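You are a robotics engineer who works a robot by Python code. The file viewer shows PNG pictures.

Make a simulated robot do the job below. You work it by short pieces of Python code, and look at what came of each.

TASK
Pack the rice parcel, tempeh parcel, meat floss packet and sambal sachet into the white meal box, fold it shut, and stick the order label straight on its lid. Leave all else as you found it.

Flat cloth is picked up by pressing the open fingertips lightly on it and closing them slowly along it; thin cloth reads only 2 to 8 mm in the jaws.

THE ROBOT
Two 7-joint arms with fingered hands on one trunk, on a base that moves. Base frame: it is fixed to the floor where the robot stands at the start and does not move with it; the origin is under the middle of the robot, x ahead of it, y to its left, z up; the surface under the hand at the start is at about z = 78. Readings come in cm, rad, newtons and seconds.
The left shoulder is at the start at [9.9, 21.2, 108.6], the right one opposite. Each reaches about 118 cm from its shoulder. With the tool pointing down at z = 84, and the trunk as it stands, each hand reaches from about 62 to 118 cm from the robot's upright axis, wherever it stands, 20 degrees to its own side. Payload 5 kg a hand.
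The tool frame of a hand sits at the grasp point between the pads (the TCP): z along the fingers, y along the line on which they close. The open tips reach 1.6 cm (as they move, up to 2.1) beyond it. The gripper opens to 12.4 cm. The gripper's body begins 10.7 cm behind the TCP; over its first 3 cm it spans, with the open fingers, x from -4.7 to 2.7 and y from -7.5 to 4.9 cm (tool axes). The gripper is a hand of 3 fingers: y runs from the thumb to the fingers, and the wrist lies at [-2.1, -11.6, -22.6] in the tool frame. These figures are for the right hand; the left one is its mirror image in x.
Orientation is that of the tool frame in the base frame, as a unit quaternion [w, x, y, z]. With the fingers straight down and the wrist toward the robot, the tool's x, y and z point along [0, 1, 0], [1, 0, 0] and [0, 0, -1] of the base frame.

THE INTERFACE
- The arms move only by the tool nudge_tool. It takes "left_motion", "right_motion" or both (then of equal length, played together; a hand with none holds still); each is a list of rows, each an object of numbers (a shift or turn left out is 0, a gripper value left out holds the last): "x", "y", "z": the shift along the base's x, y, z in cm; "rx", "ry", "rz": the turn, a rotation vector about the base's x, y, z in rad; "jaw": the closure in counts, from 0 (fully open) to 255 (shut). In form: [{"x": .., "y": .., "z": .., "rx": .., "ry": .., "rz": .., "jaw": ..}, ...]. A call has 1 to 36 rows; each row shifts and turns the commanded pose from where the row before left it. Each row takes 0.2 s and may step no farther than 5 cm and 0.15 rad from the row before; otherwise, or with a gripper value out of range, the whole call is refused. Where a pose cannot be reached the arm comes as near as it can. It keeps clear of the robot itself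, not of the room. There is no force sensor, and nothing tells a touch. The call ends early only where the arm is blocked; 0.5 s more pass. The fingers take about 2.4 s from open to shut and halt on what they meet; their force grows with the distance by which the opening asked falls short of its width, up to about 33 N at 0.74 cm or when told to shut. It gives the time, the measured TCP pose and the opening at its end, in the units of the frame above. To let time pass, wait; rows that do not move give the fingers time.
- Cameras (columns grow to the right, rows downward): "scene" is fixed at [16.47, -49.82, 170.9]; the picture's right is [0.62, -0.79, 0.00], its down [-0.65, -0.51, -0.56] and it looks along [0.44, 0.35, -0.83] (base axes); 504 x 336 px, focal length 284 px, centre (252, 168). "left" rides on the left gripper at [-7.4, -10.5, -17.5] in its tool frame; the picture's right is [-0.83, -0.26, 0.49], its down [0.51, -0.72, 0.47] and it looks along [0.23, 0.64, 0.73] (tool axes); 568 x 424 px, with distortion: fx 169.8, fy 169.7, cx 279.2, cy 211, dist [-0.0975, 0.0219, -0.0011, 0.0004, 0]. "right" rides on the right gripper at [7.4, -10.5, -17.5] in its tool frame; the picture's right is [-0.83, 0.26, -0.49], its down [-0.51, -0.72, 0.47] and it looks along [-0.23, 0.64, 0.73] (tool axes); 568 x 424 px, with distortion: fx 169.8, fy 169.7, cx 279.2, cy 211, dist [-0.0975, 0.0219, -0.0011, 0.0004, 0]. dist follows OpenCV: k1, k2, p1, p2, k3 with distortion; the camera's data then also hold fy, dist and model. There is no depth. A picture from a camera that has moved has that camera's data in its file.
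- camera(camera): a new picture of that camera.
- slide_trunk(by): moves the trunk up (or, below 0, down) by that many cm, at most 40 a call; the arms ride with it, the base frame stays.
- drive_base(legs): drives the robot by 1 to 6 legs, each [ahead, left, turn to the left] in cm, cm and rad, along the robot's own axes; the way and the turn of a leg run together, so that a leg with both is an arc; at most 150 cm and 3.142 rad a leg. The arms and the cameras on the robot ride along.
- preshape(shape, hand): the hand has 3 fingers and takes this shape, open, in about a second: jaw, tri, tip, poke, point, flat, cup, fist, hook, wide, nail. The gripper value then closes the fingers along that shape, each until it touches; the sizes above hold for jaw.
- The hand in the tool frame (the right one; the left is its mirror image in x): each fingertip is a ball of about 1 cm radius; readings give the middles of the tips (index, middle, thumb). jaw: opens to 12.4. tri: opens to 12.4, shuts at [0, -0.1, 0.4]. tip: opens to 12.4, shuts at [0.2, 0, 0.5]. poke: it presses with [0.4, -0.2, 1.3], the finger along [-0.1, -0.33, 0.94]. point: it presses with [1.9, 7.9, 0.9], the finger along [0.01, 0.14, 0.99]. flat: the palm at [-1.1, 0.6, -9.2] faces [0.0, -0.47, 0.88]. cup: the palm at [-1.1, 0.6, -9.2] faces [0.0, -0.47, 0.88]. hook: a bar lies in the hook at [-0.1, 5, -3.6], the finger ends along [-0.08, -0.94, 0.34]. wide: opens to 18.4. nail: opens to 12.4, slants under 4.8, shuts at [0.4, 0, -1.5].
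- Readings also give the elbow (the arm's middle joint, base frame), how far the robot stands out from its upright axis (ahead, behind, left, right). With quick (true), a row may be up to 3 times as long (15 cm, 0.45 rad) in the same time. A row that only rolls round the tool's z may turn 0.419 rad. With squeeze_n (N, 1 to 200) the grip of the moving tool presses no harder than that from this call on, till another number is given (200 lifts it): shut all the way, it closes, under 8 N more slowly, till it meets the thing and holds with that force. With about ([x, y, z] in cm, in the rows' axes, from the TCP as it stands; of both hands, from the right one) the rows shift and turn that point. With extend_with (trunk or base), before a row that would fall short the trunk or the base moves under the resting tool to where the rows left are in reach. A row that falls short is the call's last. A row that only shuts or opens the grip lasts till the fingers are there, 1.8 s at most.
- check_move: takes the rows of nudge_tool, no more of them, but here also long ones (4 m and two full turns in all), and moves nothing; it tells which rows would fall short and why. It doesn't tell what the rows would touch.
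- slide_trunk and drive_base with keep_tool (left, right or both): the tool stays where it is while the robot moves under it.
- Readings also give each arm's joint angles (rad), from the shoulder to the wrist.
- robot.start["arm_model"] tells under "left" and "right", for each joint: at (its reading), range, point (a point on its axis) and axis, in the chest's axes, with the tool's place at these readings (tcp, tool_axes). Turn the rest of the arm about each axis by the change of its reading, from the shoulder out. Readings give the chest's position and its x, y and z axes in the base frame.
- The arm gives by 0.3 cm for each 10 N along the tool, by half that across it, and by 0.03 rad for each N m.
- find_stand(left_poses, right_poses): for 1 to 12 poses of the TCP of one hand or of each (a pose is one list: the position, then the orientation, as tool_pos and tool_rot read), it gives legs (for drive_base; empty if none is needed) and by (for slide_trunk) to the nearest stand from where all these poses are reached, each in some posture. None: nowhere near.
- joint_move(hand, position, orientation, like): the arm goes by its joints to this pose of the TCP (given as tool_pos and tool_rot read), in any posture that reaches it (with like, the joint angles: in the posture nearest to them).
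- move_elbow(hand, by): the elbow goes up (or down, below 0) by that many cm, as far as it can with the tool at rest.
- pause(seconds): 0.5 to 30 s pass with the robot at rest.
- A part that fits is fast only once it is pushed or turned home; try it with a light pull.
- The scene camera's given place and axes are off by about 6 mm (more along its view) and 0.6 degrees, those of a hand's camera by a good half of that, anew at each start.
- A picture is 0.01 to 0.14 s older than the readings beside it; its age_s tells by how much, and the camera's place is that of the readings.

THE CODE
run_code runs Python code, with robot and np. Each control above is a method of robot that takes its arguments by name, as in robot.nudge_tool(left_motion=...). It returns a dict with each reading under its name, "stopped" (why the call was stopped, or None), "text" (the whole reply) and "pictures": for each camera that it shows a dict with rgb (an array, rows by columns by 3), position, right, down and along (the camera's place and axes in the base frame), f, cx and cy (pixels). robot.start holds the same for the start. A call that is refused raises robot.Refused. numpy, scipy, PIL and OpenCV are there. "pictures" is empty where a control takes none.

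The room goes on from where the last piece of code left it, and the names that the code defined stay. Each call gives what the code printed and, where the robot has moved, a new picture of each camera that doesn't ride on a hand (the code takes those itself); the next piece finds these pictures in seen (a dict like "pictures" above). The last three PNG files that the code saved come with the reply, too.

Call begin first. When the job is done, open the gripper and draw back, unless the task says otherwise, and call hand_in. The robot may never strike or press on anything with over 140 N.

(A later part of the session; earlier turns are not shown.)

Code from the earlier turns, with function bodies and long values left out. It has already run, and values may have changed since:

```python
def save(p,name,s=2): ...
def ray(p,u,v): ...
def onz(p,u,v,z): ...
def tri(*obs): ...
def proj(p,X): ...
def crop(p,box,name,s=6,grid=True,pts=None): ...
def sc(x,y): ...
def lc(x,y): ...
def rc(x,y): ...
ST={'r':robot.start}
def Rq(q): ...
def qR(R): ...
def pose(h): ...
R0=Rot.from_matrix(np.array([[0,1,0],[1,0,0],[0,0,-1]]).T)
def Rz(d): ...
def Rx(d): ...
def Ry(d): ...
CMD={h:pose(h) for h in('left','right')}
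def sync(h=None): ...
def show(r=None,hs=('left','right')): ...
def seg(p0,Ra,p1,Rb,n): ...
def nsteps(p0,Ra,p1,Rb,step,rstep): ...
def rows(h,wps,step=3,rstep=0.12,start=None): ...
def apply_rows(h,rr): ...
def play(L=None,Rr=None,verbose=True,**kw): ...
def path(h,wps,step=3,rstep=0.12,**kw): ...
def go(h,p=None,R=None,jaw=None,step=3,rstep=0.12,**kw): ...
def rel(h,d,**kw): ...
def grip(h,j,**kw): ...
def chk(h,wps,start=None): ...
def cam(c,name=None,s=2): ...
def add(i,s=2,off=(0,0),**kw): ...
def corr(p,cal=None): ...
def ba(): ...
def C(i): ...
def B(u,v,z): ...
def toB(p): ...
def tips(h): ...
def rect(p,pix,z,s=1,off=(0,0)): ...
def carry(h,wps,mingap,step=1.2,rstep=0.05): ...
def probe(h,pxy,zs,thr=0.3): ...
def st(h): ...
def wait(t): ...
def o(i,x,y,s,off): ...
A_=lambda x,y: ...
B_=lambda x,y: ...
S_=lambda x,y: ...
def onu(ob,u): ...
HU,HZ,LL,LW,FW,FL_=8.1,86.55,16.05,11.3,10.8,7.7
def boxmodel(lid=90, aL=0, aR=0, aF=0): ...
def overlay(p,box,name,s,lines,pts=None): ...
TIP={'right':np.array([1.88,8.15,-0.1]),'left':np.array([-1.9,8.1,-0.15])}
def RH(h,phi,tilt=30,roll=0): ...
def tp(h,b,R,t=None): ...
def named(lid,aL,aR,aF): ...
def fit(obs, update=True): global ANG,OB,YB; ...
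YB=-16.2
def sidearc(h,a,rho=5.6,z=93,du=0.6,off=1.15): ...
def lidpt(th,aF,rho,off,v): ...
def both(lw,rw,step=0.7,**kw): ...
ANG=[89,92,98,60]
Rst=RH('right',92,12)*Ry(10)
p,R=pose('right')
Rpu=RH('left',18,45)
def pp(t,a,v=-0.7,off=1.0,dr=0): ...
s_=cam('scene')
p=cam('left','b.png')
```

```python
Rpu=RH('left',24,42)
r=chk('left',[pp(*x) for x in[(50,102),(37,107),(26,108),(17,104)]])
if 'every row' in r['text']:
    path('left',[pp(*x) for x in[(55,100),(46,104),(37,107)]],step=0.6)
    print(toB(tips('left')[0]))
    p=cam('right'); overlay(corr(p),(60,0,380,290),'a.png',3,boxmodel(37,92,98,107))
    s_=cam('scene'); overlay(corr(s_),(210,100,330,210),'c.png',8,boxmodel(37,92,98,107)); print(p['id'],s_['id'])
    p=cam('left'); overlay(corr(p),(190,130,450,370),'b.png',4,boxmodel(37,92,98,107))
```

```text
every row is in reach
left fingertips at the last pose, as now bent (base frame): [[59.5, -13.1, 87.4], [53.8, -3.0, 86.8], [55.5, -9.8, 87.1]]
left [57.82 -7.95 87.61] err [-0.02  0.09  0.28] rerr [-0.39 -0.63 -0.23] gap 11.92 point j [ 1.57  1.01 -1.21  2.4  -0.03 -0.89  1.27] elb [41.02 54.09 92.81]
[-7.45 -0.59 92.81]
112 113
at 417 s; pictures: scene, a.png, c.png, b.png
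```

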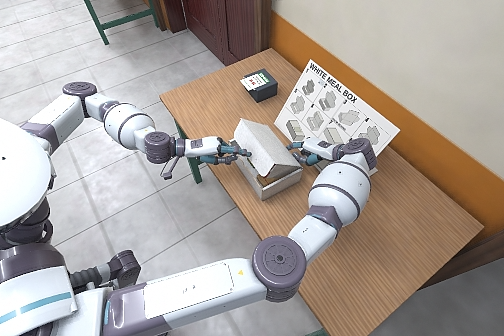

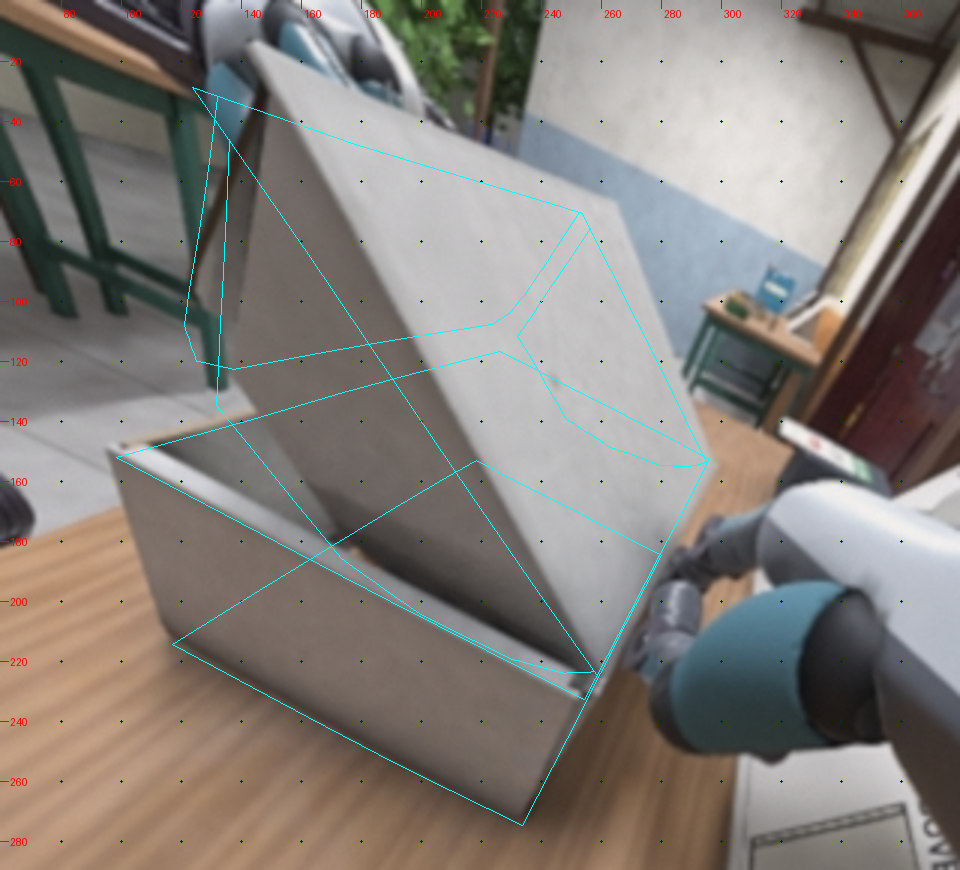

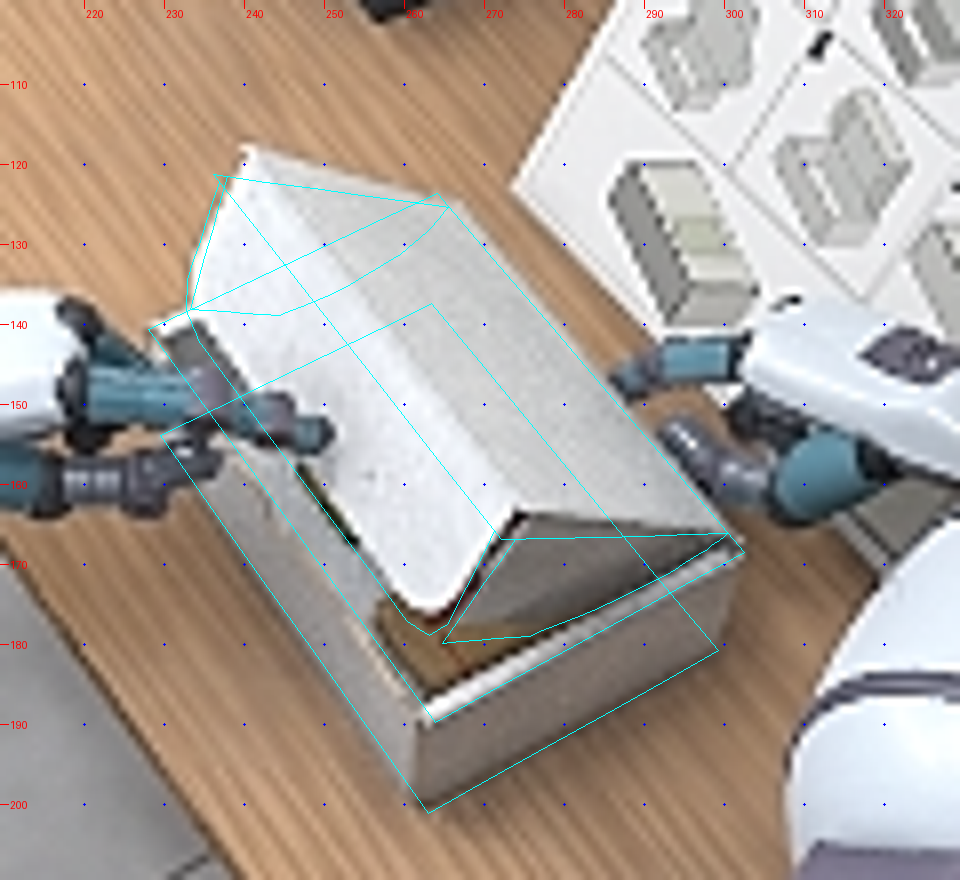

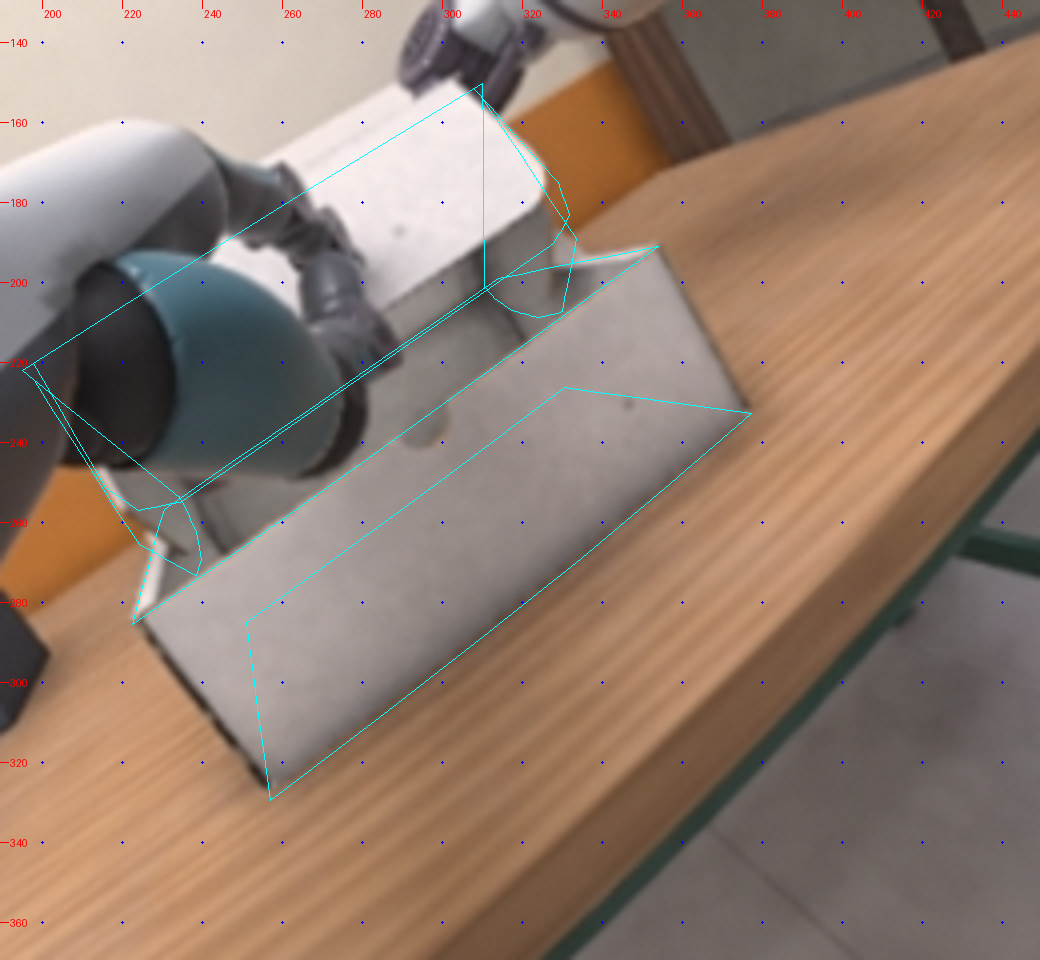

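```python
ANG=[41,92,100,104]
fit([(112,3,(60,0),dict(FR=(108,447),FRb=(165,632),BRb=(525,820),ffR=(256,50),cR=(200,285),BR=(592,697))),
     (113,8,(210,100),dict(FL=(147,325),FR=(422,720),ffL=(245,150),ffR=(517,517),cR=(437,615),BR=(742,545))),
     (114,4,(190,130),dict(FL=(133,622),FR=(660,247),FRb=(751,413),FLb=(270,795),cR=(545,190),ffR=(462,84)))])
t=lidpt(ANG[0],ANG[3],7.7,0.3,0); print('tip',t,'radius',np.hypot(t[0]-HU,t[2]-HZ))
f=toB(tips('left')[0]); c=lidpt(ANG[0],ANG[3],0,0,0); d=lidpt(ANG[0],ANG[3],1,0,0)-c; m=lidpt(ANG[0],ANG[3],0,1,0)-c
print('finger',f,'rho',(f-c)@d,'off',(f-c)@m,'radius',np.hypot(f[0]-HU,f[2]-HZ))
overlay(C(112),(80,0,260,200),'a.png',5,boxmodel(*ANG))
```

```text
centre [ 67.63 -15.06] yaw -20.3 lid,aL,aR,aF [ 42.39  92.   100.   102.63] rms 1.77
tip [-7.84  0.   90.83] radius 16.50235708688541
finger [-7.45 -0.78 92.81] rho 5.787309523715217 off 0.944299981000605 radius 16.76127640062787
at 417 s; pictures: a.png
```

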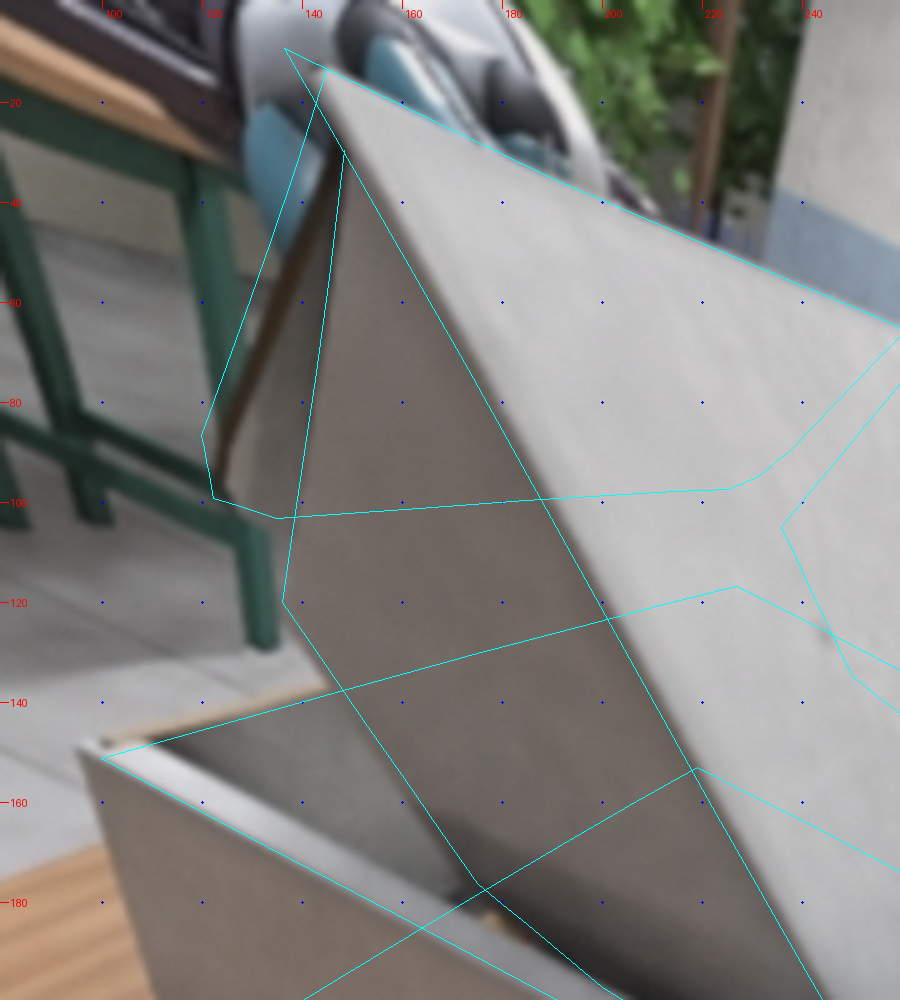

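```python
def pq(t,a,rho,v=-0.3,off=0.95): return tp('left',lidpt(t,a,rho,off,v),Rpu)
sync('left'); Rpu=CMD['left'][1]; TIP['left']=np.array(ST['r']['left_fingertips'][0])
path('left',[pq(41,107,5.7),pq(36,109.5,5.65),pq(31,110,5.6)],step=0.5)
print(toB(tips('left')[0]))
p=cam('right'); overlay(corr(p),(80,20,260,220),'a.png',5,boxmodel(31,92,100,110))
s_=cam('scene'); overlay(corr(s_),(210,100,330,210),'c.png',8,boxmodel(31,92,100,110)); print(p['id'],s_['id'])
p=cam('left'); overlay(corr(p),(190,130,450,370),'b.png',4,boxmodel(31,92,100,110))
```

```text
left [58.01 -7.72 84.22] err [ 0.22 -0.29 -0.08] rerr [0.22 0.41 0.13] gap 11.92 point j [ 1.49  1.01 -1.21  2.37 -0.11 -0.85  1.29] elb [39.56 54.59 91.02]
[-7.17 -0.48 89.44]
115 116
at 419 s; pictures: scene, a.png, c.png, b.png
```

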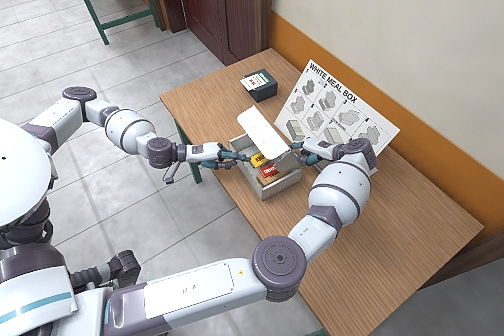

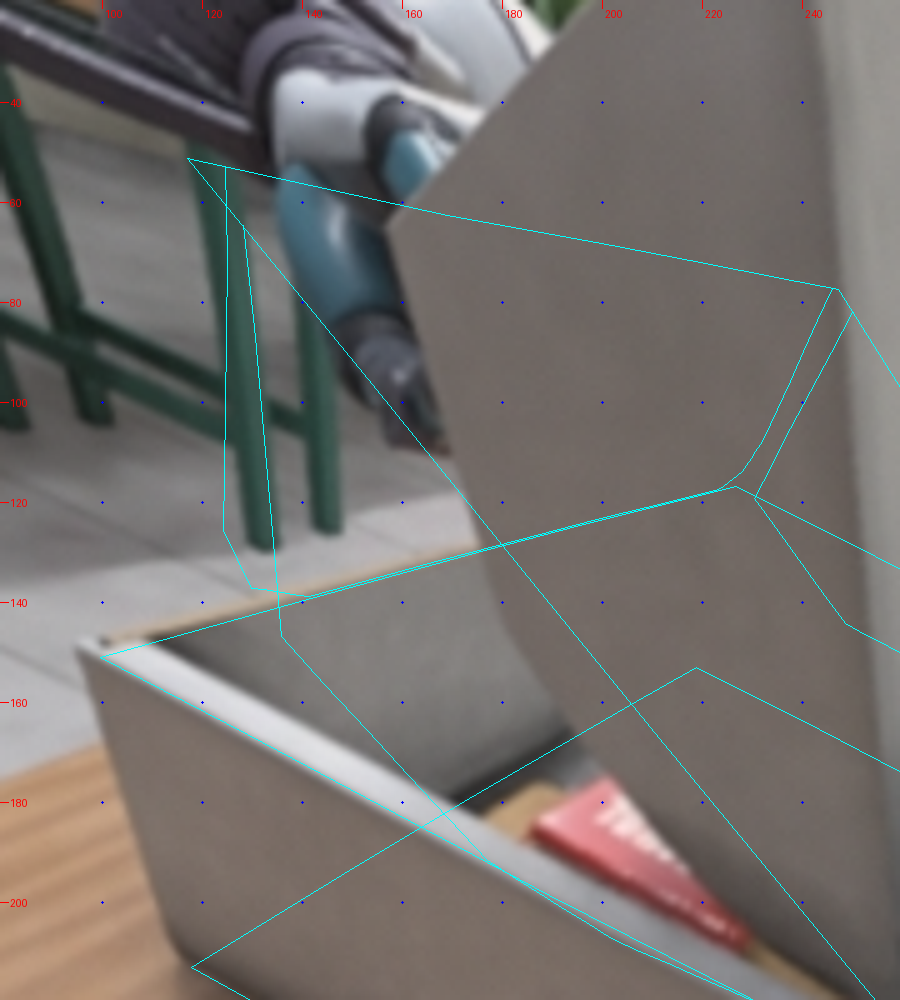

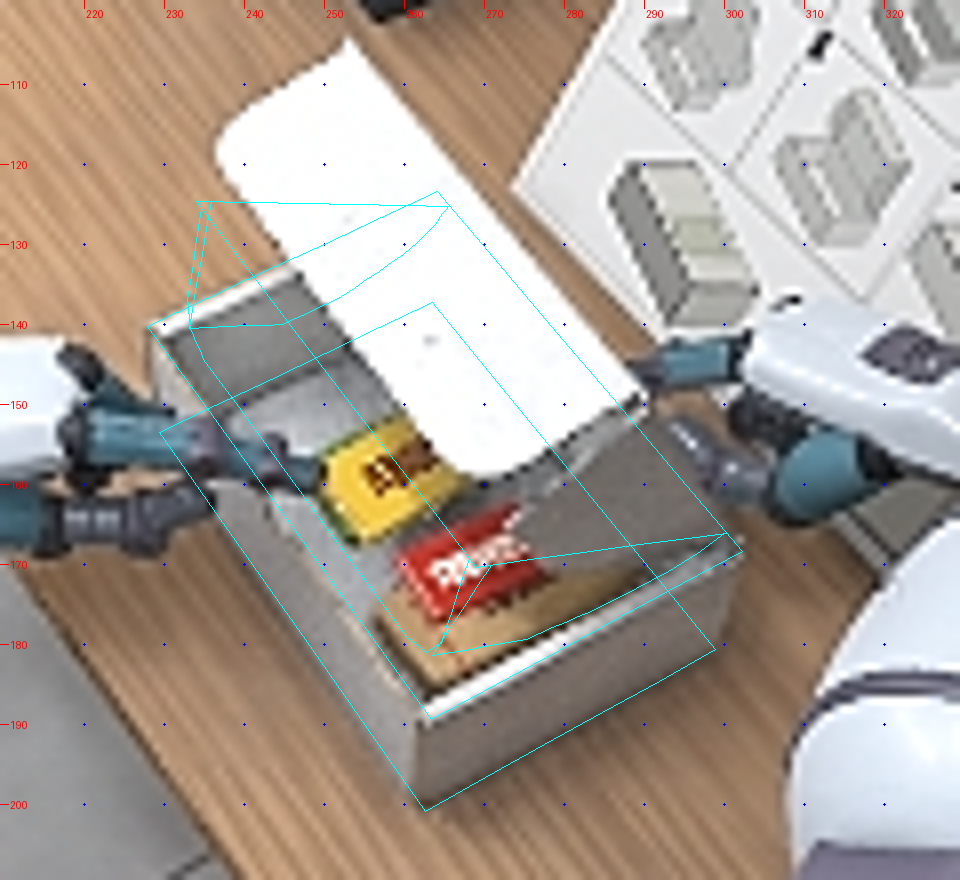

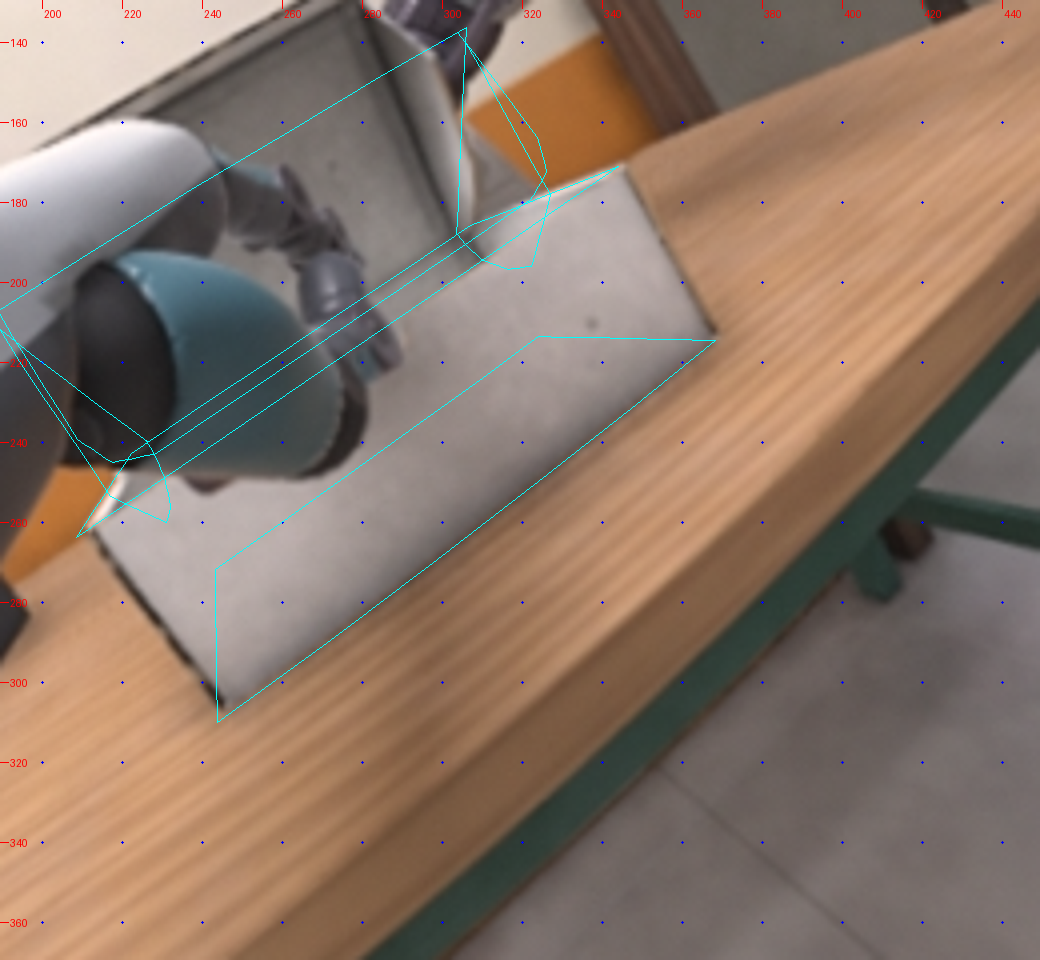

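```python
path('left',[tp('left',(-14,0,92),Rpu),tp('left',(-14,0,104),Rpu)],step=2.5)
ST['r']=robot.preshape(shape='jaw',hand='left'); grip('left',120,squeeze_n=200)
go('left',B(-7,0,109),Rz(YB)*R0*Rx(-5),step=2.5)
ANG=[66,92,100,80]
p=cam('right'); overlay(corr(p),(60,0,380,290),'a.png',3,boxmodel(*ANG))
s_=cam('scene'); overlay(corr(s_),(210,90,330,210),'c.png',8,boxmodel(*ANG)); print(p['id'],s_['id'])
p=cam('left'); overlay(corr(p),(170,100,430,360),'b.png',4,boxmodel(*ANG))
```

```text
left [53.05 -5.59 86.28] err [  1.11  -0.64 -12.52] rerr [0.3  0.49 0.24] gap 0.02 point j [ 1.48  1.07 -1.2   2.51 -0.12 -0.94  1.3 ] elb [38.22 56.52 92.18]
left [52.92 -5.47 86.3 ] err [  0.98  -0.52 -12.5 ] rerr [0.4  0.54 0.26] gap 6.42 jaw j [ 1.48  1.07 -1.2   2.51 -0.11 -0.94  1.3 ] elb [38.19 56.79 92.27]
left [ 62.07 -13.37  96.43] err [  1.01  -0.74 -12.57] rerr [0.29 0.75 0.01] gap 6.56 jaw j [ 2.    0.58 -1.12  2.04  0.86 -1.73  1.18] elb [ 52.96  34.11 101.86]
118 119
at 425 s; pictures: scene, a.png, c.png, b.png
```

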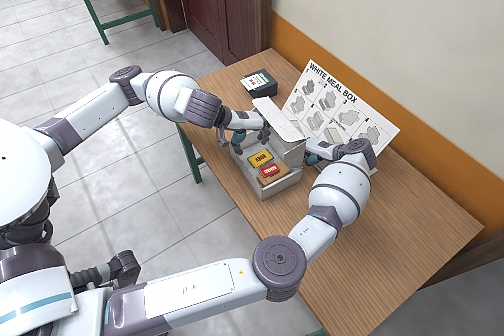

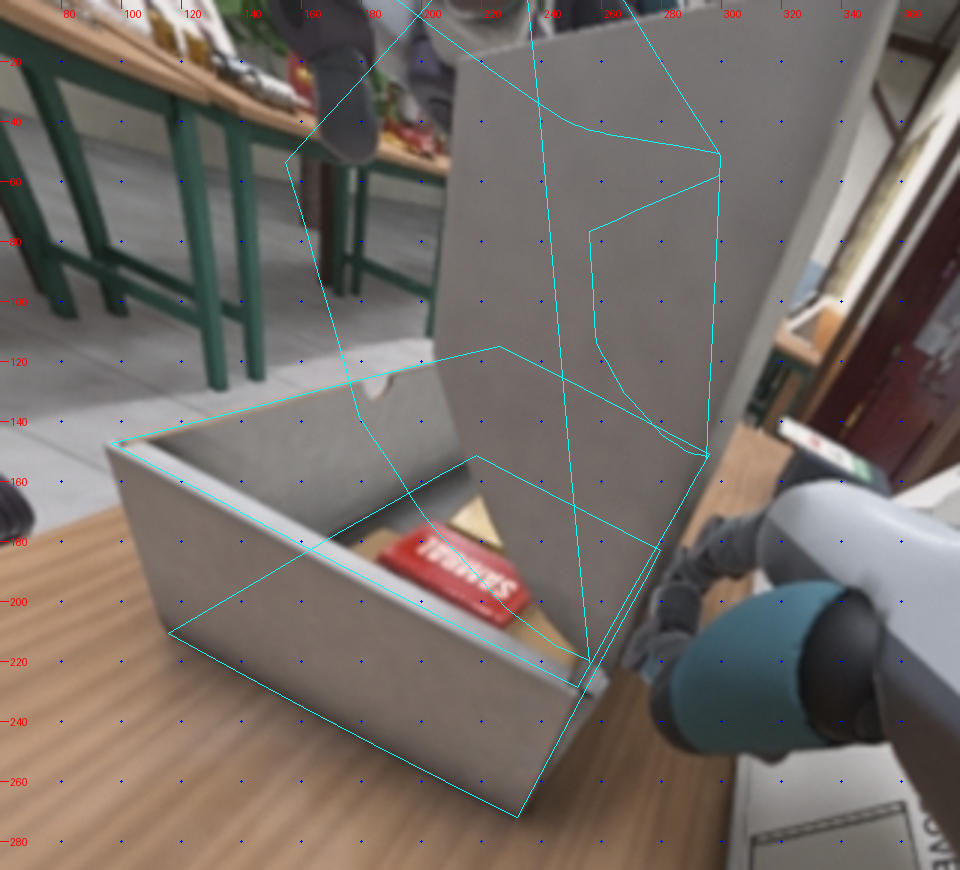

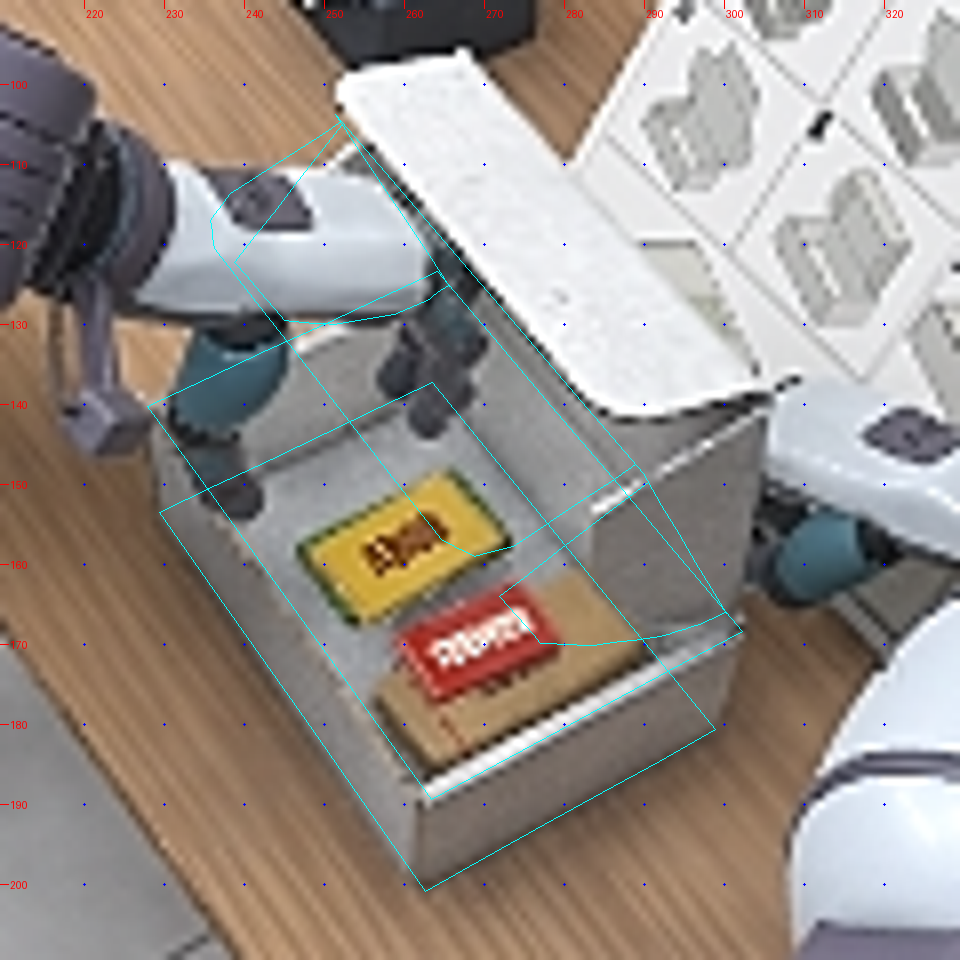

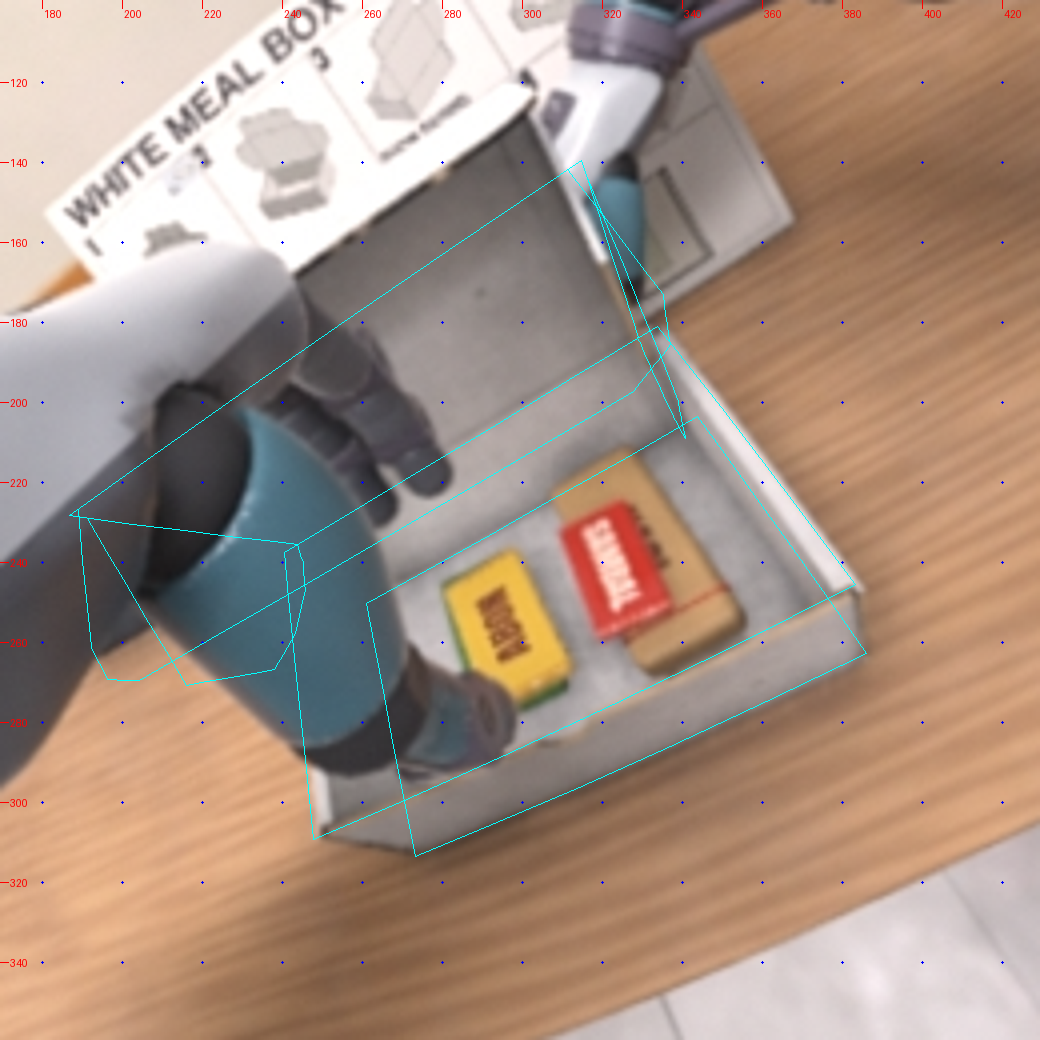

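```python
_play=play
def play(L=None,Rr=None,verbose=True,tol=1.3,**kw):
    n=max(len(L or []),len(Rr or []))
    if L: L=L+[dict(x=0.)]*(n-len(L))
    if Rr: Rr=Rr+[dict(x=0.)]*(n-len(Rr))
    for i in range(0,n,36):
        r=_play(L[i:i+36] if L else None,Rr[i:i+36] if Rr else None,verbose and i+36>=n,**kw)
        for h,x in(('left',L),('right',Rr)):
            if x and (np.linalg.norm(pose(h)[0]-CMD[h][0])>tol or (pose(h)[1]*CMD[h][1].inv()).magnitude()>0.08):
                show(); print(r['text'][:500]); sync(h); raise RuntimeError('fell short '+h)
    return r
sync('left'); p0=toB(CMD['left'][0]); print(p0)
path('left',[(B(p0[0]-3,0,97),None),(B(p0[0]-3,0,110),Rz(YB-5)*R0)],step=2)
ANG=[80,92,100,72]
p=cam('right'); overlay(corr(p),(60,0,380,290),'a.png',3,boxmodel(*ANG))
s_=cam('scene'); overlay(corr(s_),(210,90,330,210),'c.png',8,boxmodel(*ANG)); print(p['id'],s_['id'])
p=cam('left'); overlay(corr(p),(170,100,430,360),'b.png',4,boxmodel(*ANG))
```

```text
[-5.8  -0.35 96.43]
left [ 59.48 -11.72 109.79] err [ 0.1   0.28 -0.21] rerr [-0.13 -0.22 -0.01] gap 6.57 jaw j [ 2.27  0.59 -1.11  1.96  1.19 -1.77  1.1 ] elb [ 53.31  34.74 113.12]
121 122
at 427 s; pictures: scene, a.png, c.png, b.png
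```

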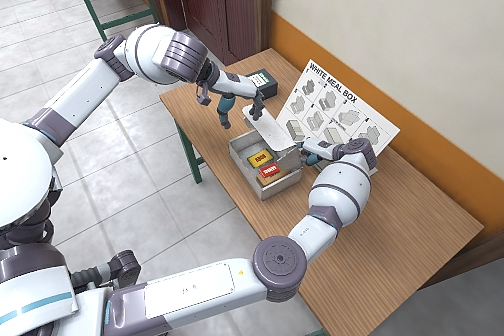

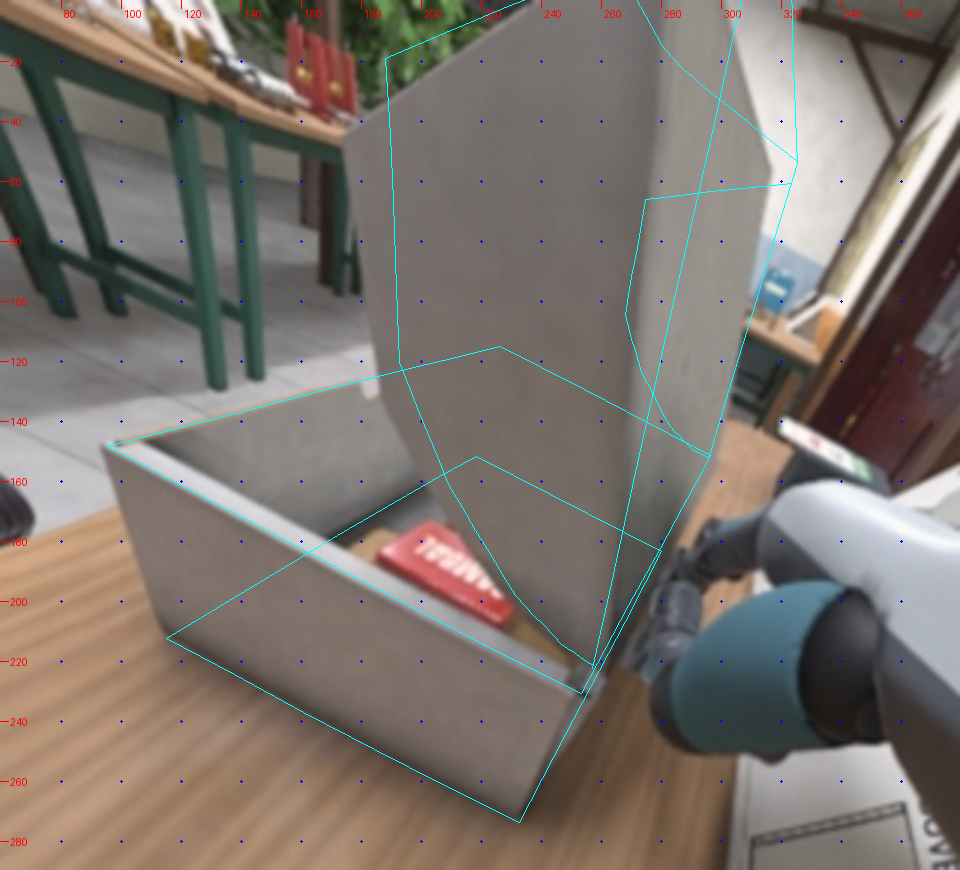

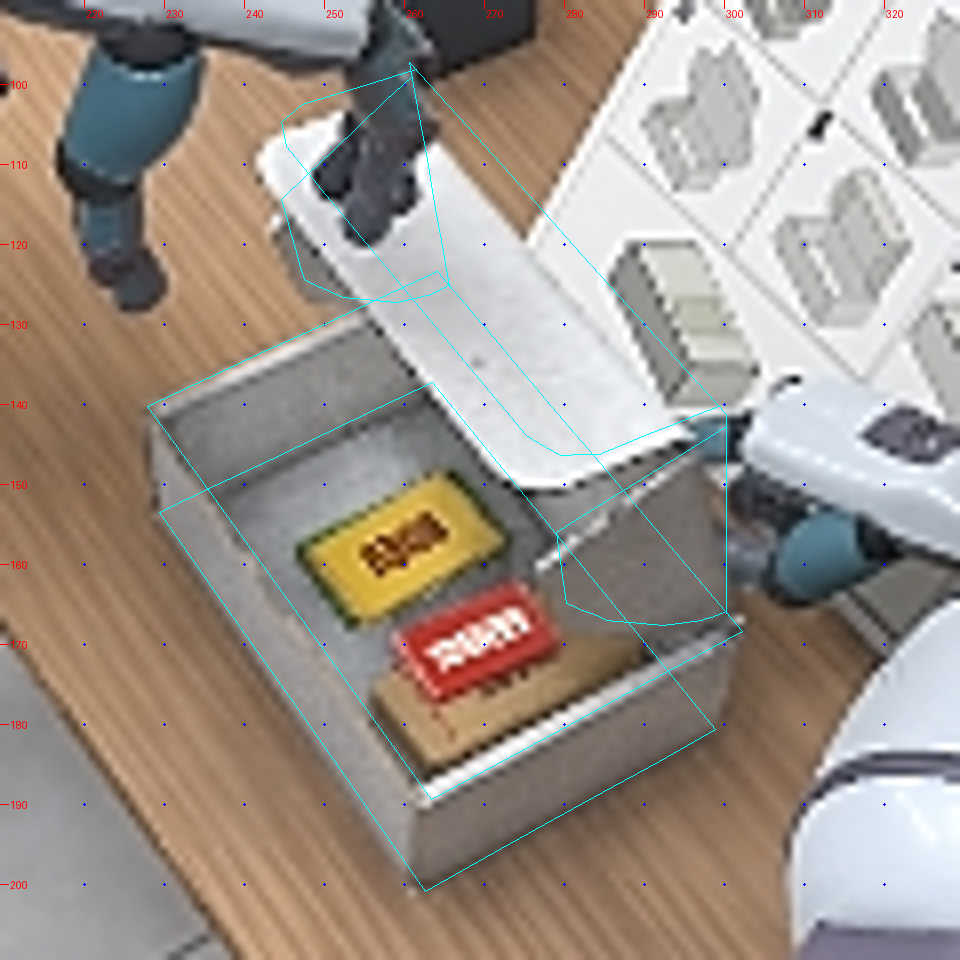

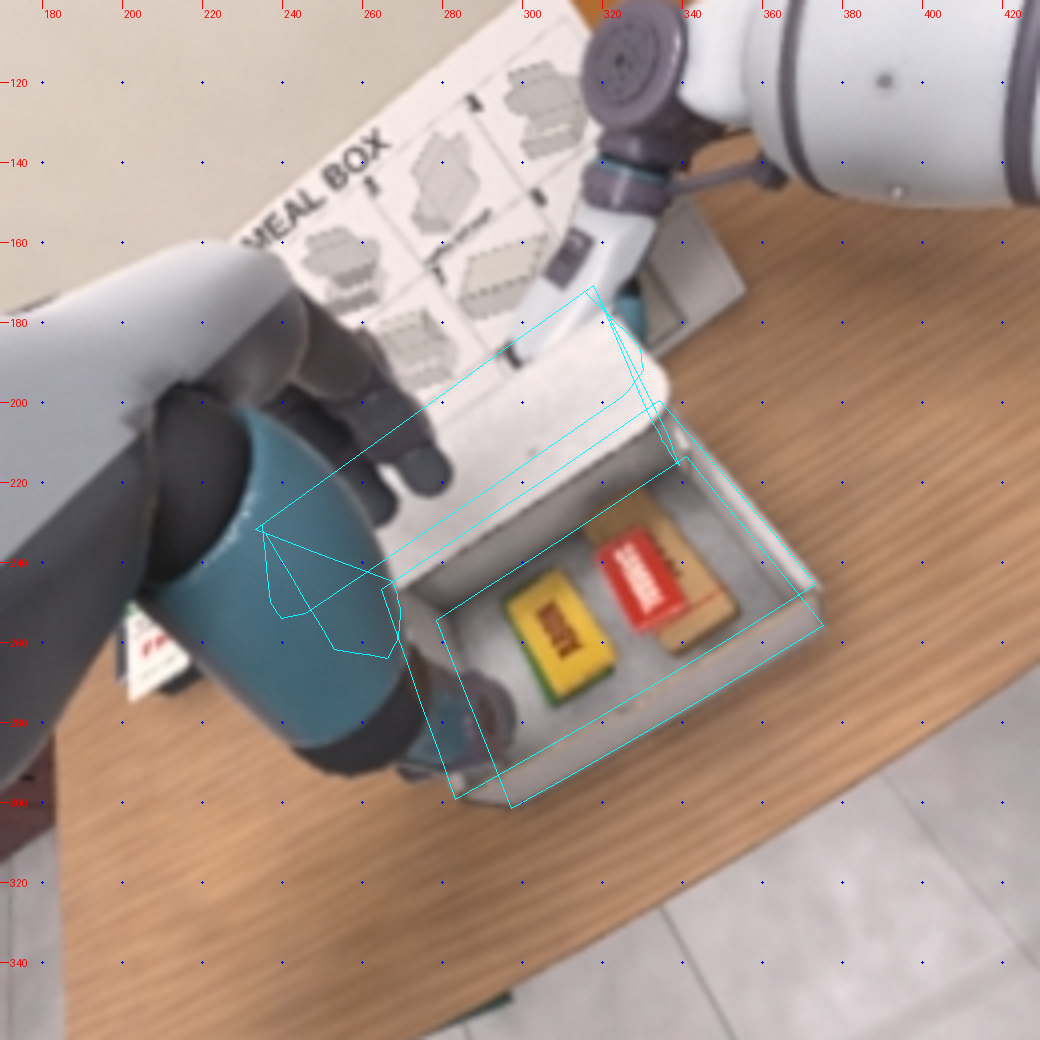

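```python
ANG=[73,92,100,70]
fit([(121,3,(60,0),dict(FR=(103,447),FRb=(160,632),BRb=(525,820),ffL=(770,170),BR=(592,697))),
     (122,8,(210,90),dict(FL=(147,407),FR=(420,800),ffR=(700,428),cL=(258,150),cR=(530,490),tipR=(537,570),BR=(742,625))),
     (123,4,(170,100),dict(FR=(820,590),cR=(668,385),ffR=(615,307)))])
def jawpose(t,a,s=2.5,rho=3.6,v=-1.0,phi=5):
    tt=np.radians(t); e=np.array([-np.cos(tt),0,np.sin(tt)]); nn=np.array([np.sin(tt),0,np.cos(tt)])
    F=lidpt(t,a,0,0,v)-s*e+0.95*nn; T=lidpt(t,a,rho,1.15,v); d=F-T
    tilt=np.degrees(np.arctan2(d[2],d[0])); R=RH('left',phi,tilt); L=np.linalg.norm(d)
    return B(*((F+T)/2))-R.apply([0,0,0.4]),R,int(round(np.interp(L,[1.4,3.3,5.2,7.5,9.5,11.5],[255,220,180,140,100,60]))),tilt
for t,a in[(73,75),(68,90),(55,100),(40,108),(28,109),(15,104)]:
    w=jawpose(t,a); print(t,a,toB(w[0]),w[2:])
w=jawpose(73,75)
r=chk('left',[(w[0]+[0,0,7],w[1])]+[jawpose(t,a)[:2] for t,a in[(73,75),(68,90),(55,100),(40,108),(28,109),(15,104),(8,100)]])
```

```text
centre [ 67.65 -15.18] yaw -20.2 lid,aL,aR,aF [74.8  92.   96.24 67.03] rms 1.49
73 75 [  2.61  -1.02 101.7 ] (164, np.float64(-30.7257025509901))
68 90 [  1.23  -1.01 100.69] (169, np.float64(-16.736509385665435))
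55 100 [-1.7  -1.   98.48] (173, np.float64(2.358310677208221))
40 108 [-4.29 -0.99 95.34] (178, np.float64(22.31536459349986))
28 109 [-5.82 -0.98 92.56] (178, np.float64(34.94108838292941))
15 104 [-6.96 -0.98 89.33] (175, np.float64(44.82653389129409))
every row is in reach
left fingertips at the last pose, as now bent (base frame): [[63.0, -15.5, 90.5], [64.0, -13.4, 90.5], [58.1, -12.3, 84.0]]
at 427 s; pictures: scene
```

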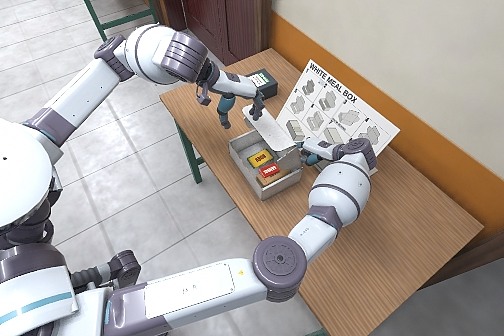

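```python
w=jawpose(75,66,s=2.3,rho=4.0); print(toB(w[0]),w[2:])
grip('left',135)
zt=w[1].apply([0,0,1])
wp=[(B(-2,-1,112),RH('left',5,-15)),(w[0]-zt*6,w[1])]
r=chk('left',wp+[(w[0],w[1])])
if 'every row' in r['text']:
    path('left',wp,step=2)
    go('left',w[0]-zt*0.5,w[1],step=0.8); print(toB(tips('left')))
    p=cam('right','a.png')
    s_=cam('scene'); overlay(corr(s_),(210,70,330,210),'c.png',7,boxmodel(*ANG)); print(p['id'],s_['id'])
```

```text
[  3.05  -1.02 102.27] (158, np.float64(-35.27265347824398))
left [ 59.53 -11.77 109.92] err [ 0.15  0.23 -0.08] rerr [-0.13 -0.22 -0.01] gap 5.82 jaw j [ 2.27  0.59 -1.1   1.96  1.19 -1.77  1.1 ] elb [ 53.31  34.74 113.12]
every row is in reach
left fingertips at the last pose, as now bent (base frame): [[72.4, -19.0, 99.7], [73.5, -16.9, 99.7], [67.1, -15.6, 104.3]]
left [ 73.31 -18.59 107.24] err [0.02 0.07 0.07] rerr [-0.22 -0.24  0.19] gap 5.84 jaw j [ 2.38  0.2  -1.35  0.92  1.54 -1.86  0.6 ] elb [ 53.02  16.57 118.73]
left [ 70.31 -17.24 102.81] err [-0.11  0.07  0.13] rerr [-0.22 -0.24  0.19] gap 5.84 jaw j [ 2.35  0.3  -1.4   1.13  1.59 -1.8   0.71] elb [ 53.93  20.91 116.33]
[[  6.04  -2.06 100.27]
 [  6.2    0.24 100.2 ]
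 [ -0.24  -0.73 104.79]]
124 125
at 433 s; pictures: scene, a.png, c.png
```

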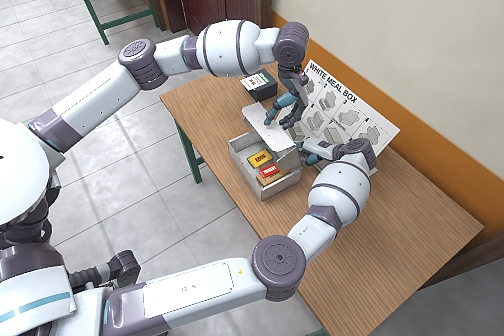

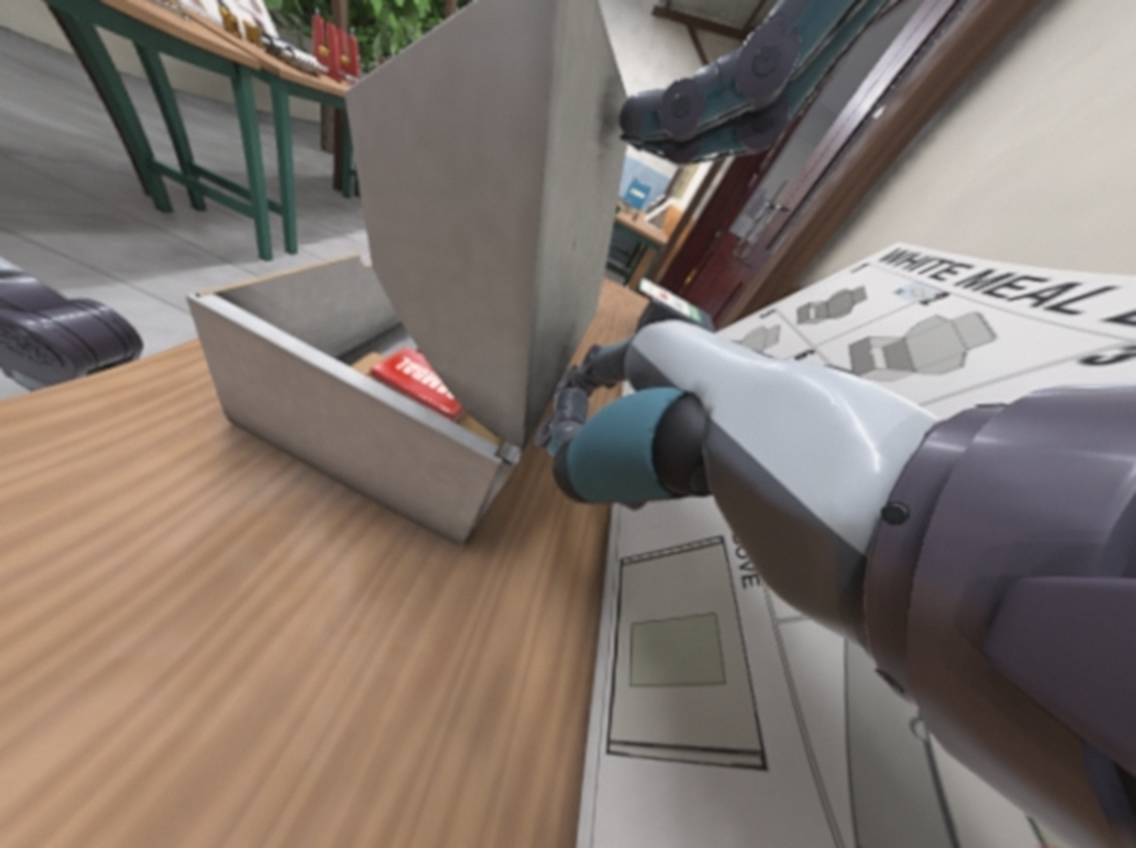

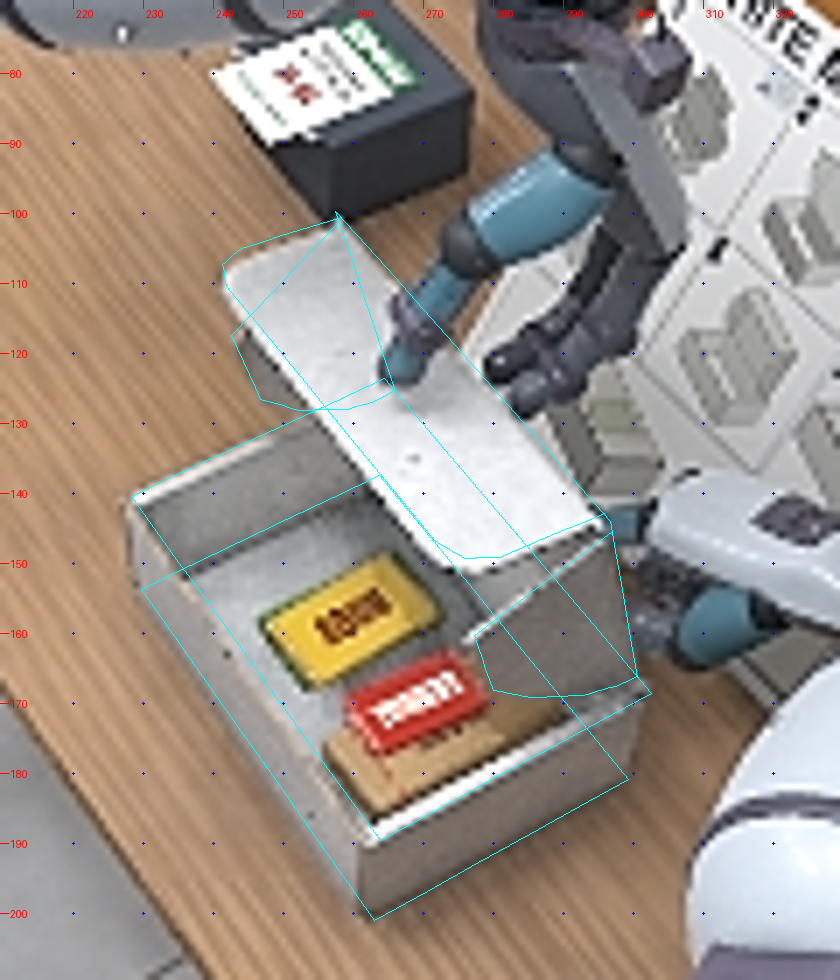

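```python
def jp(t,a,j=None,**kw):
    w=jawpose(t,a,**kw); print(t,a,w[2:]); return (w[0],w[1],j)
kw=dict(s=2.3,rho=3.8)
grip('left',160,verbose=False)
path('left',[jp(73,68,**kw),jp(65,72,**kw),jp(57,80,**kw)],step=0.6,rstep=0.04)
path('left',[jp(50,90,168,**kw),jp(45,98,168,**kw),jp(40,104,176,**kw)],step=0.5,rstep=0.04)
print(toB(tips('left')))
p=cam('right'); overlay(corr(p),(80,0,300,220),'a.png',4,boxmodel(40,92,100,104))
s_=cam('scene'); overlay(corr(s_),(210,100,330,210),'c.png',8,boxmodel(40,92,100,104)); print(p['id'],s_['id'])
p=cam('left'); overlay(corr(p),(190,130,450,370),'b.png',4,boxmodel(40,92,100,104))
```

```text
73 68 (161, np.float64(-32.83606627840955))
65 72 (162, np.float64(-22.344506018149158))
57 80 (165, np.float64(-9.331130061065759))
left [ 65.96 -15.58  99.47] err [ 0.09  0.01 -0.02] rerr [ 0.16 -0.39  0.14] gap 4.61 jaw j [ 2.31  0.55 -1.41  1.73  1.28 -1.53  1.04] elb [ 53.5   32.62 114.2 ]
50 90 (168, np.float64(4.008503742025089))
45 98 (172, np.float64(14.156479261149412))
40 104 (175, np.float64(23.07362564704509))
left [ 63.08 -14.42  95.38] err [ 0.    0.12 -0.02] rerr [-0.03 -0.24  0.24] gap 3.83 jaw j [ 2.22  0.7  -1.52  2.19  0.58 -1.4   1.43] elb [ 52.3   39.66 109.62]
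[[-1.76 -2.05 96.1 ]
 [-1.6   0.54 96.09]
 [-7.49 -0.63 93.7 ]]
126 127
at 441 s; pictures: scene, a.png, c.png, b.png
```

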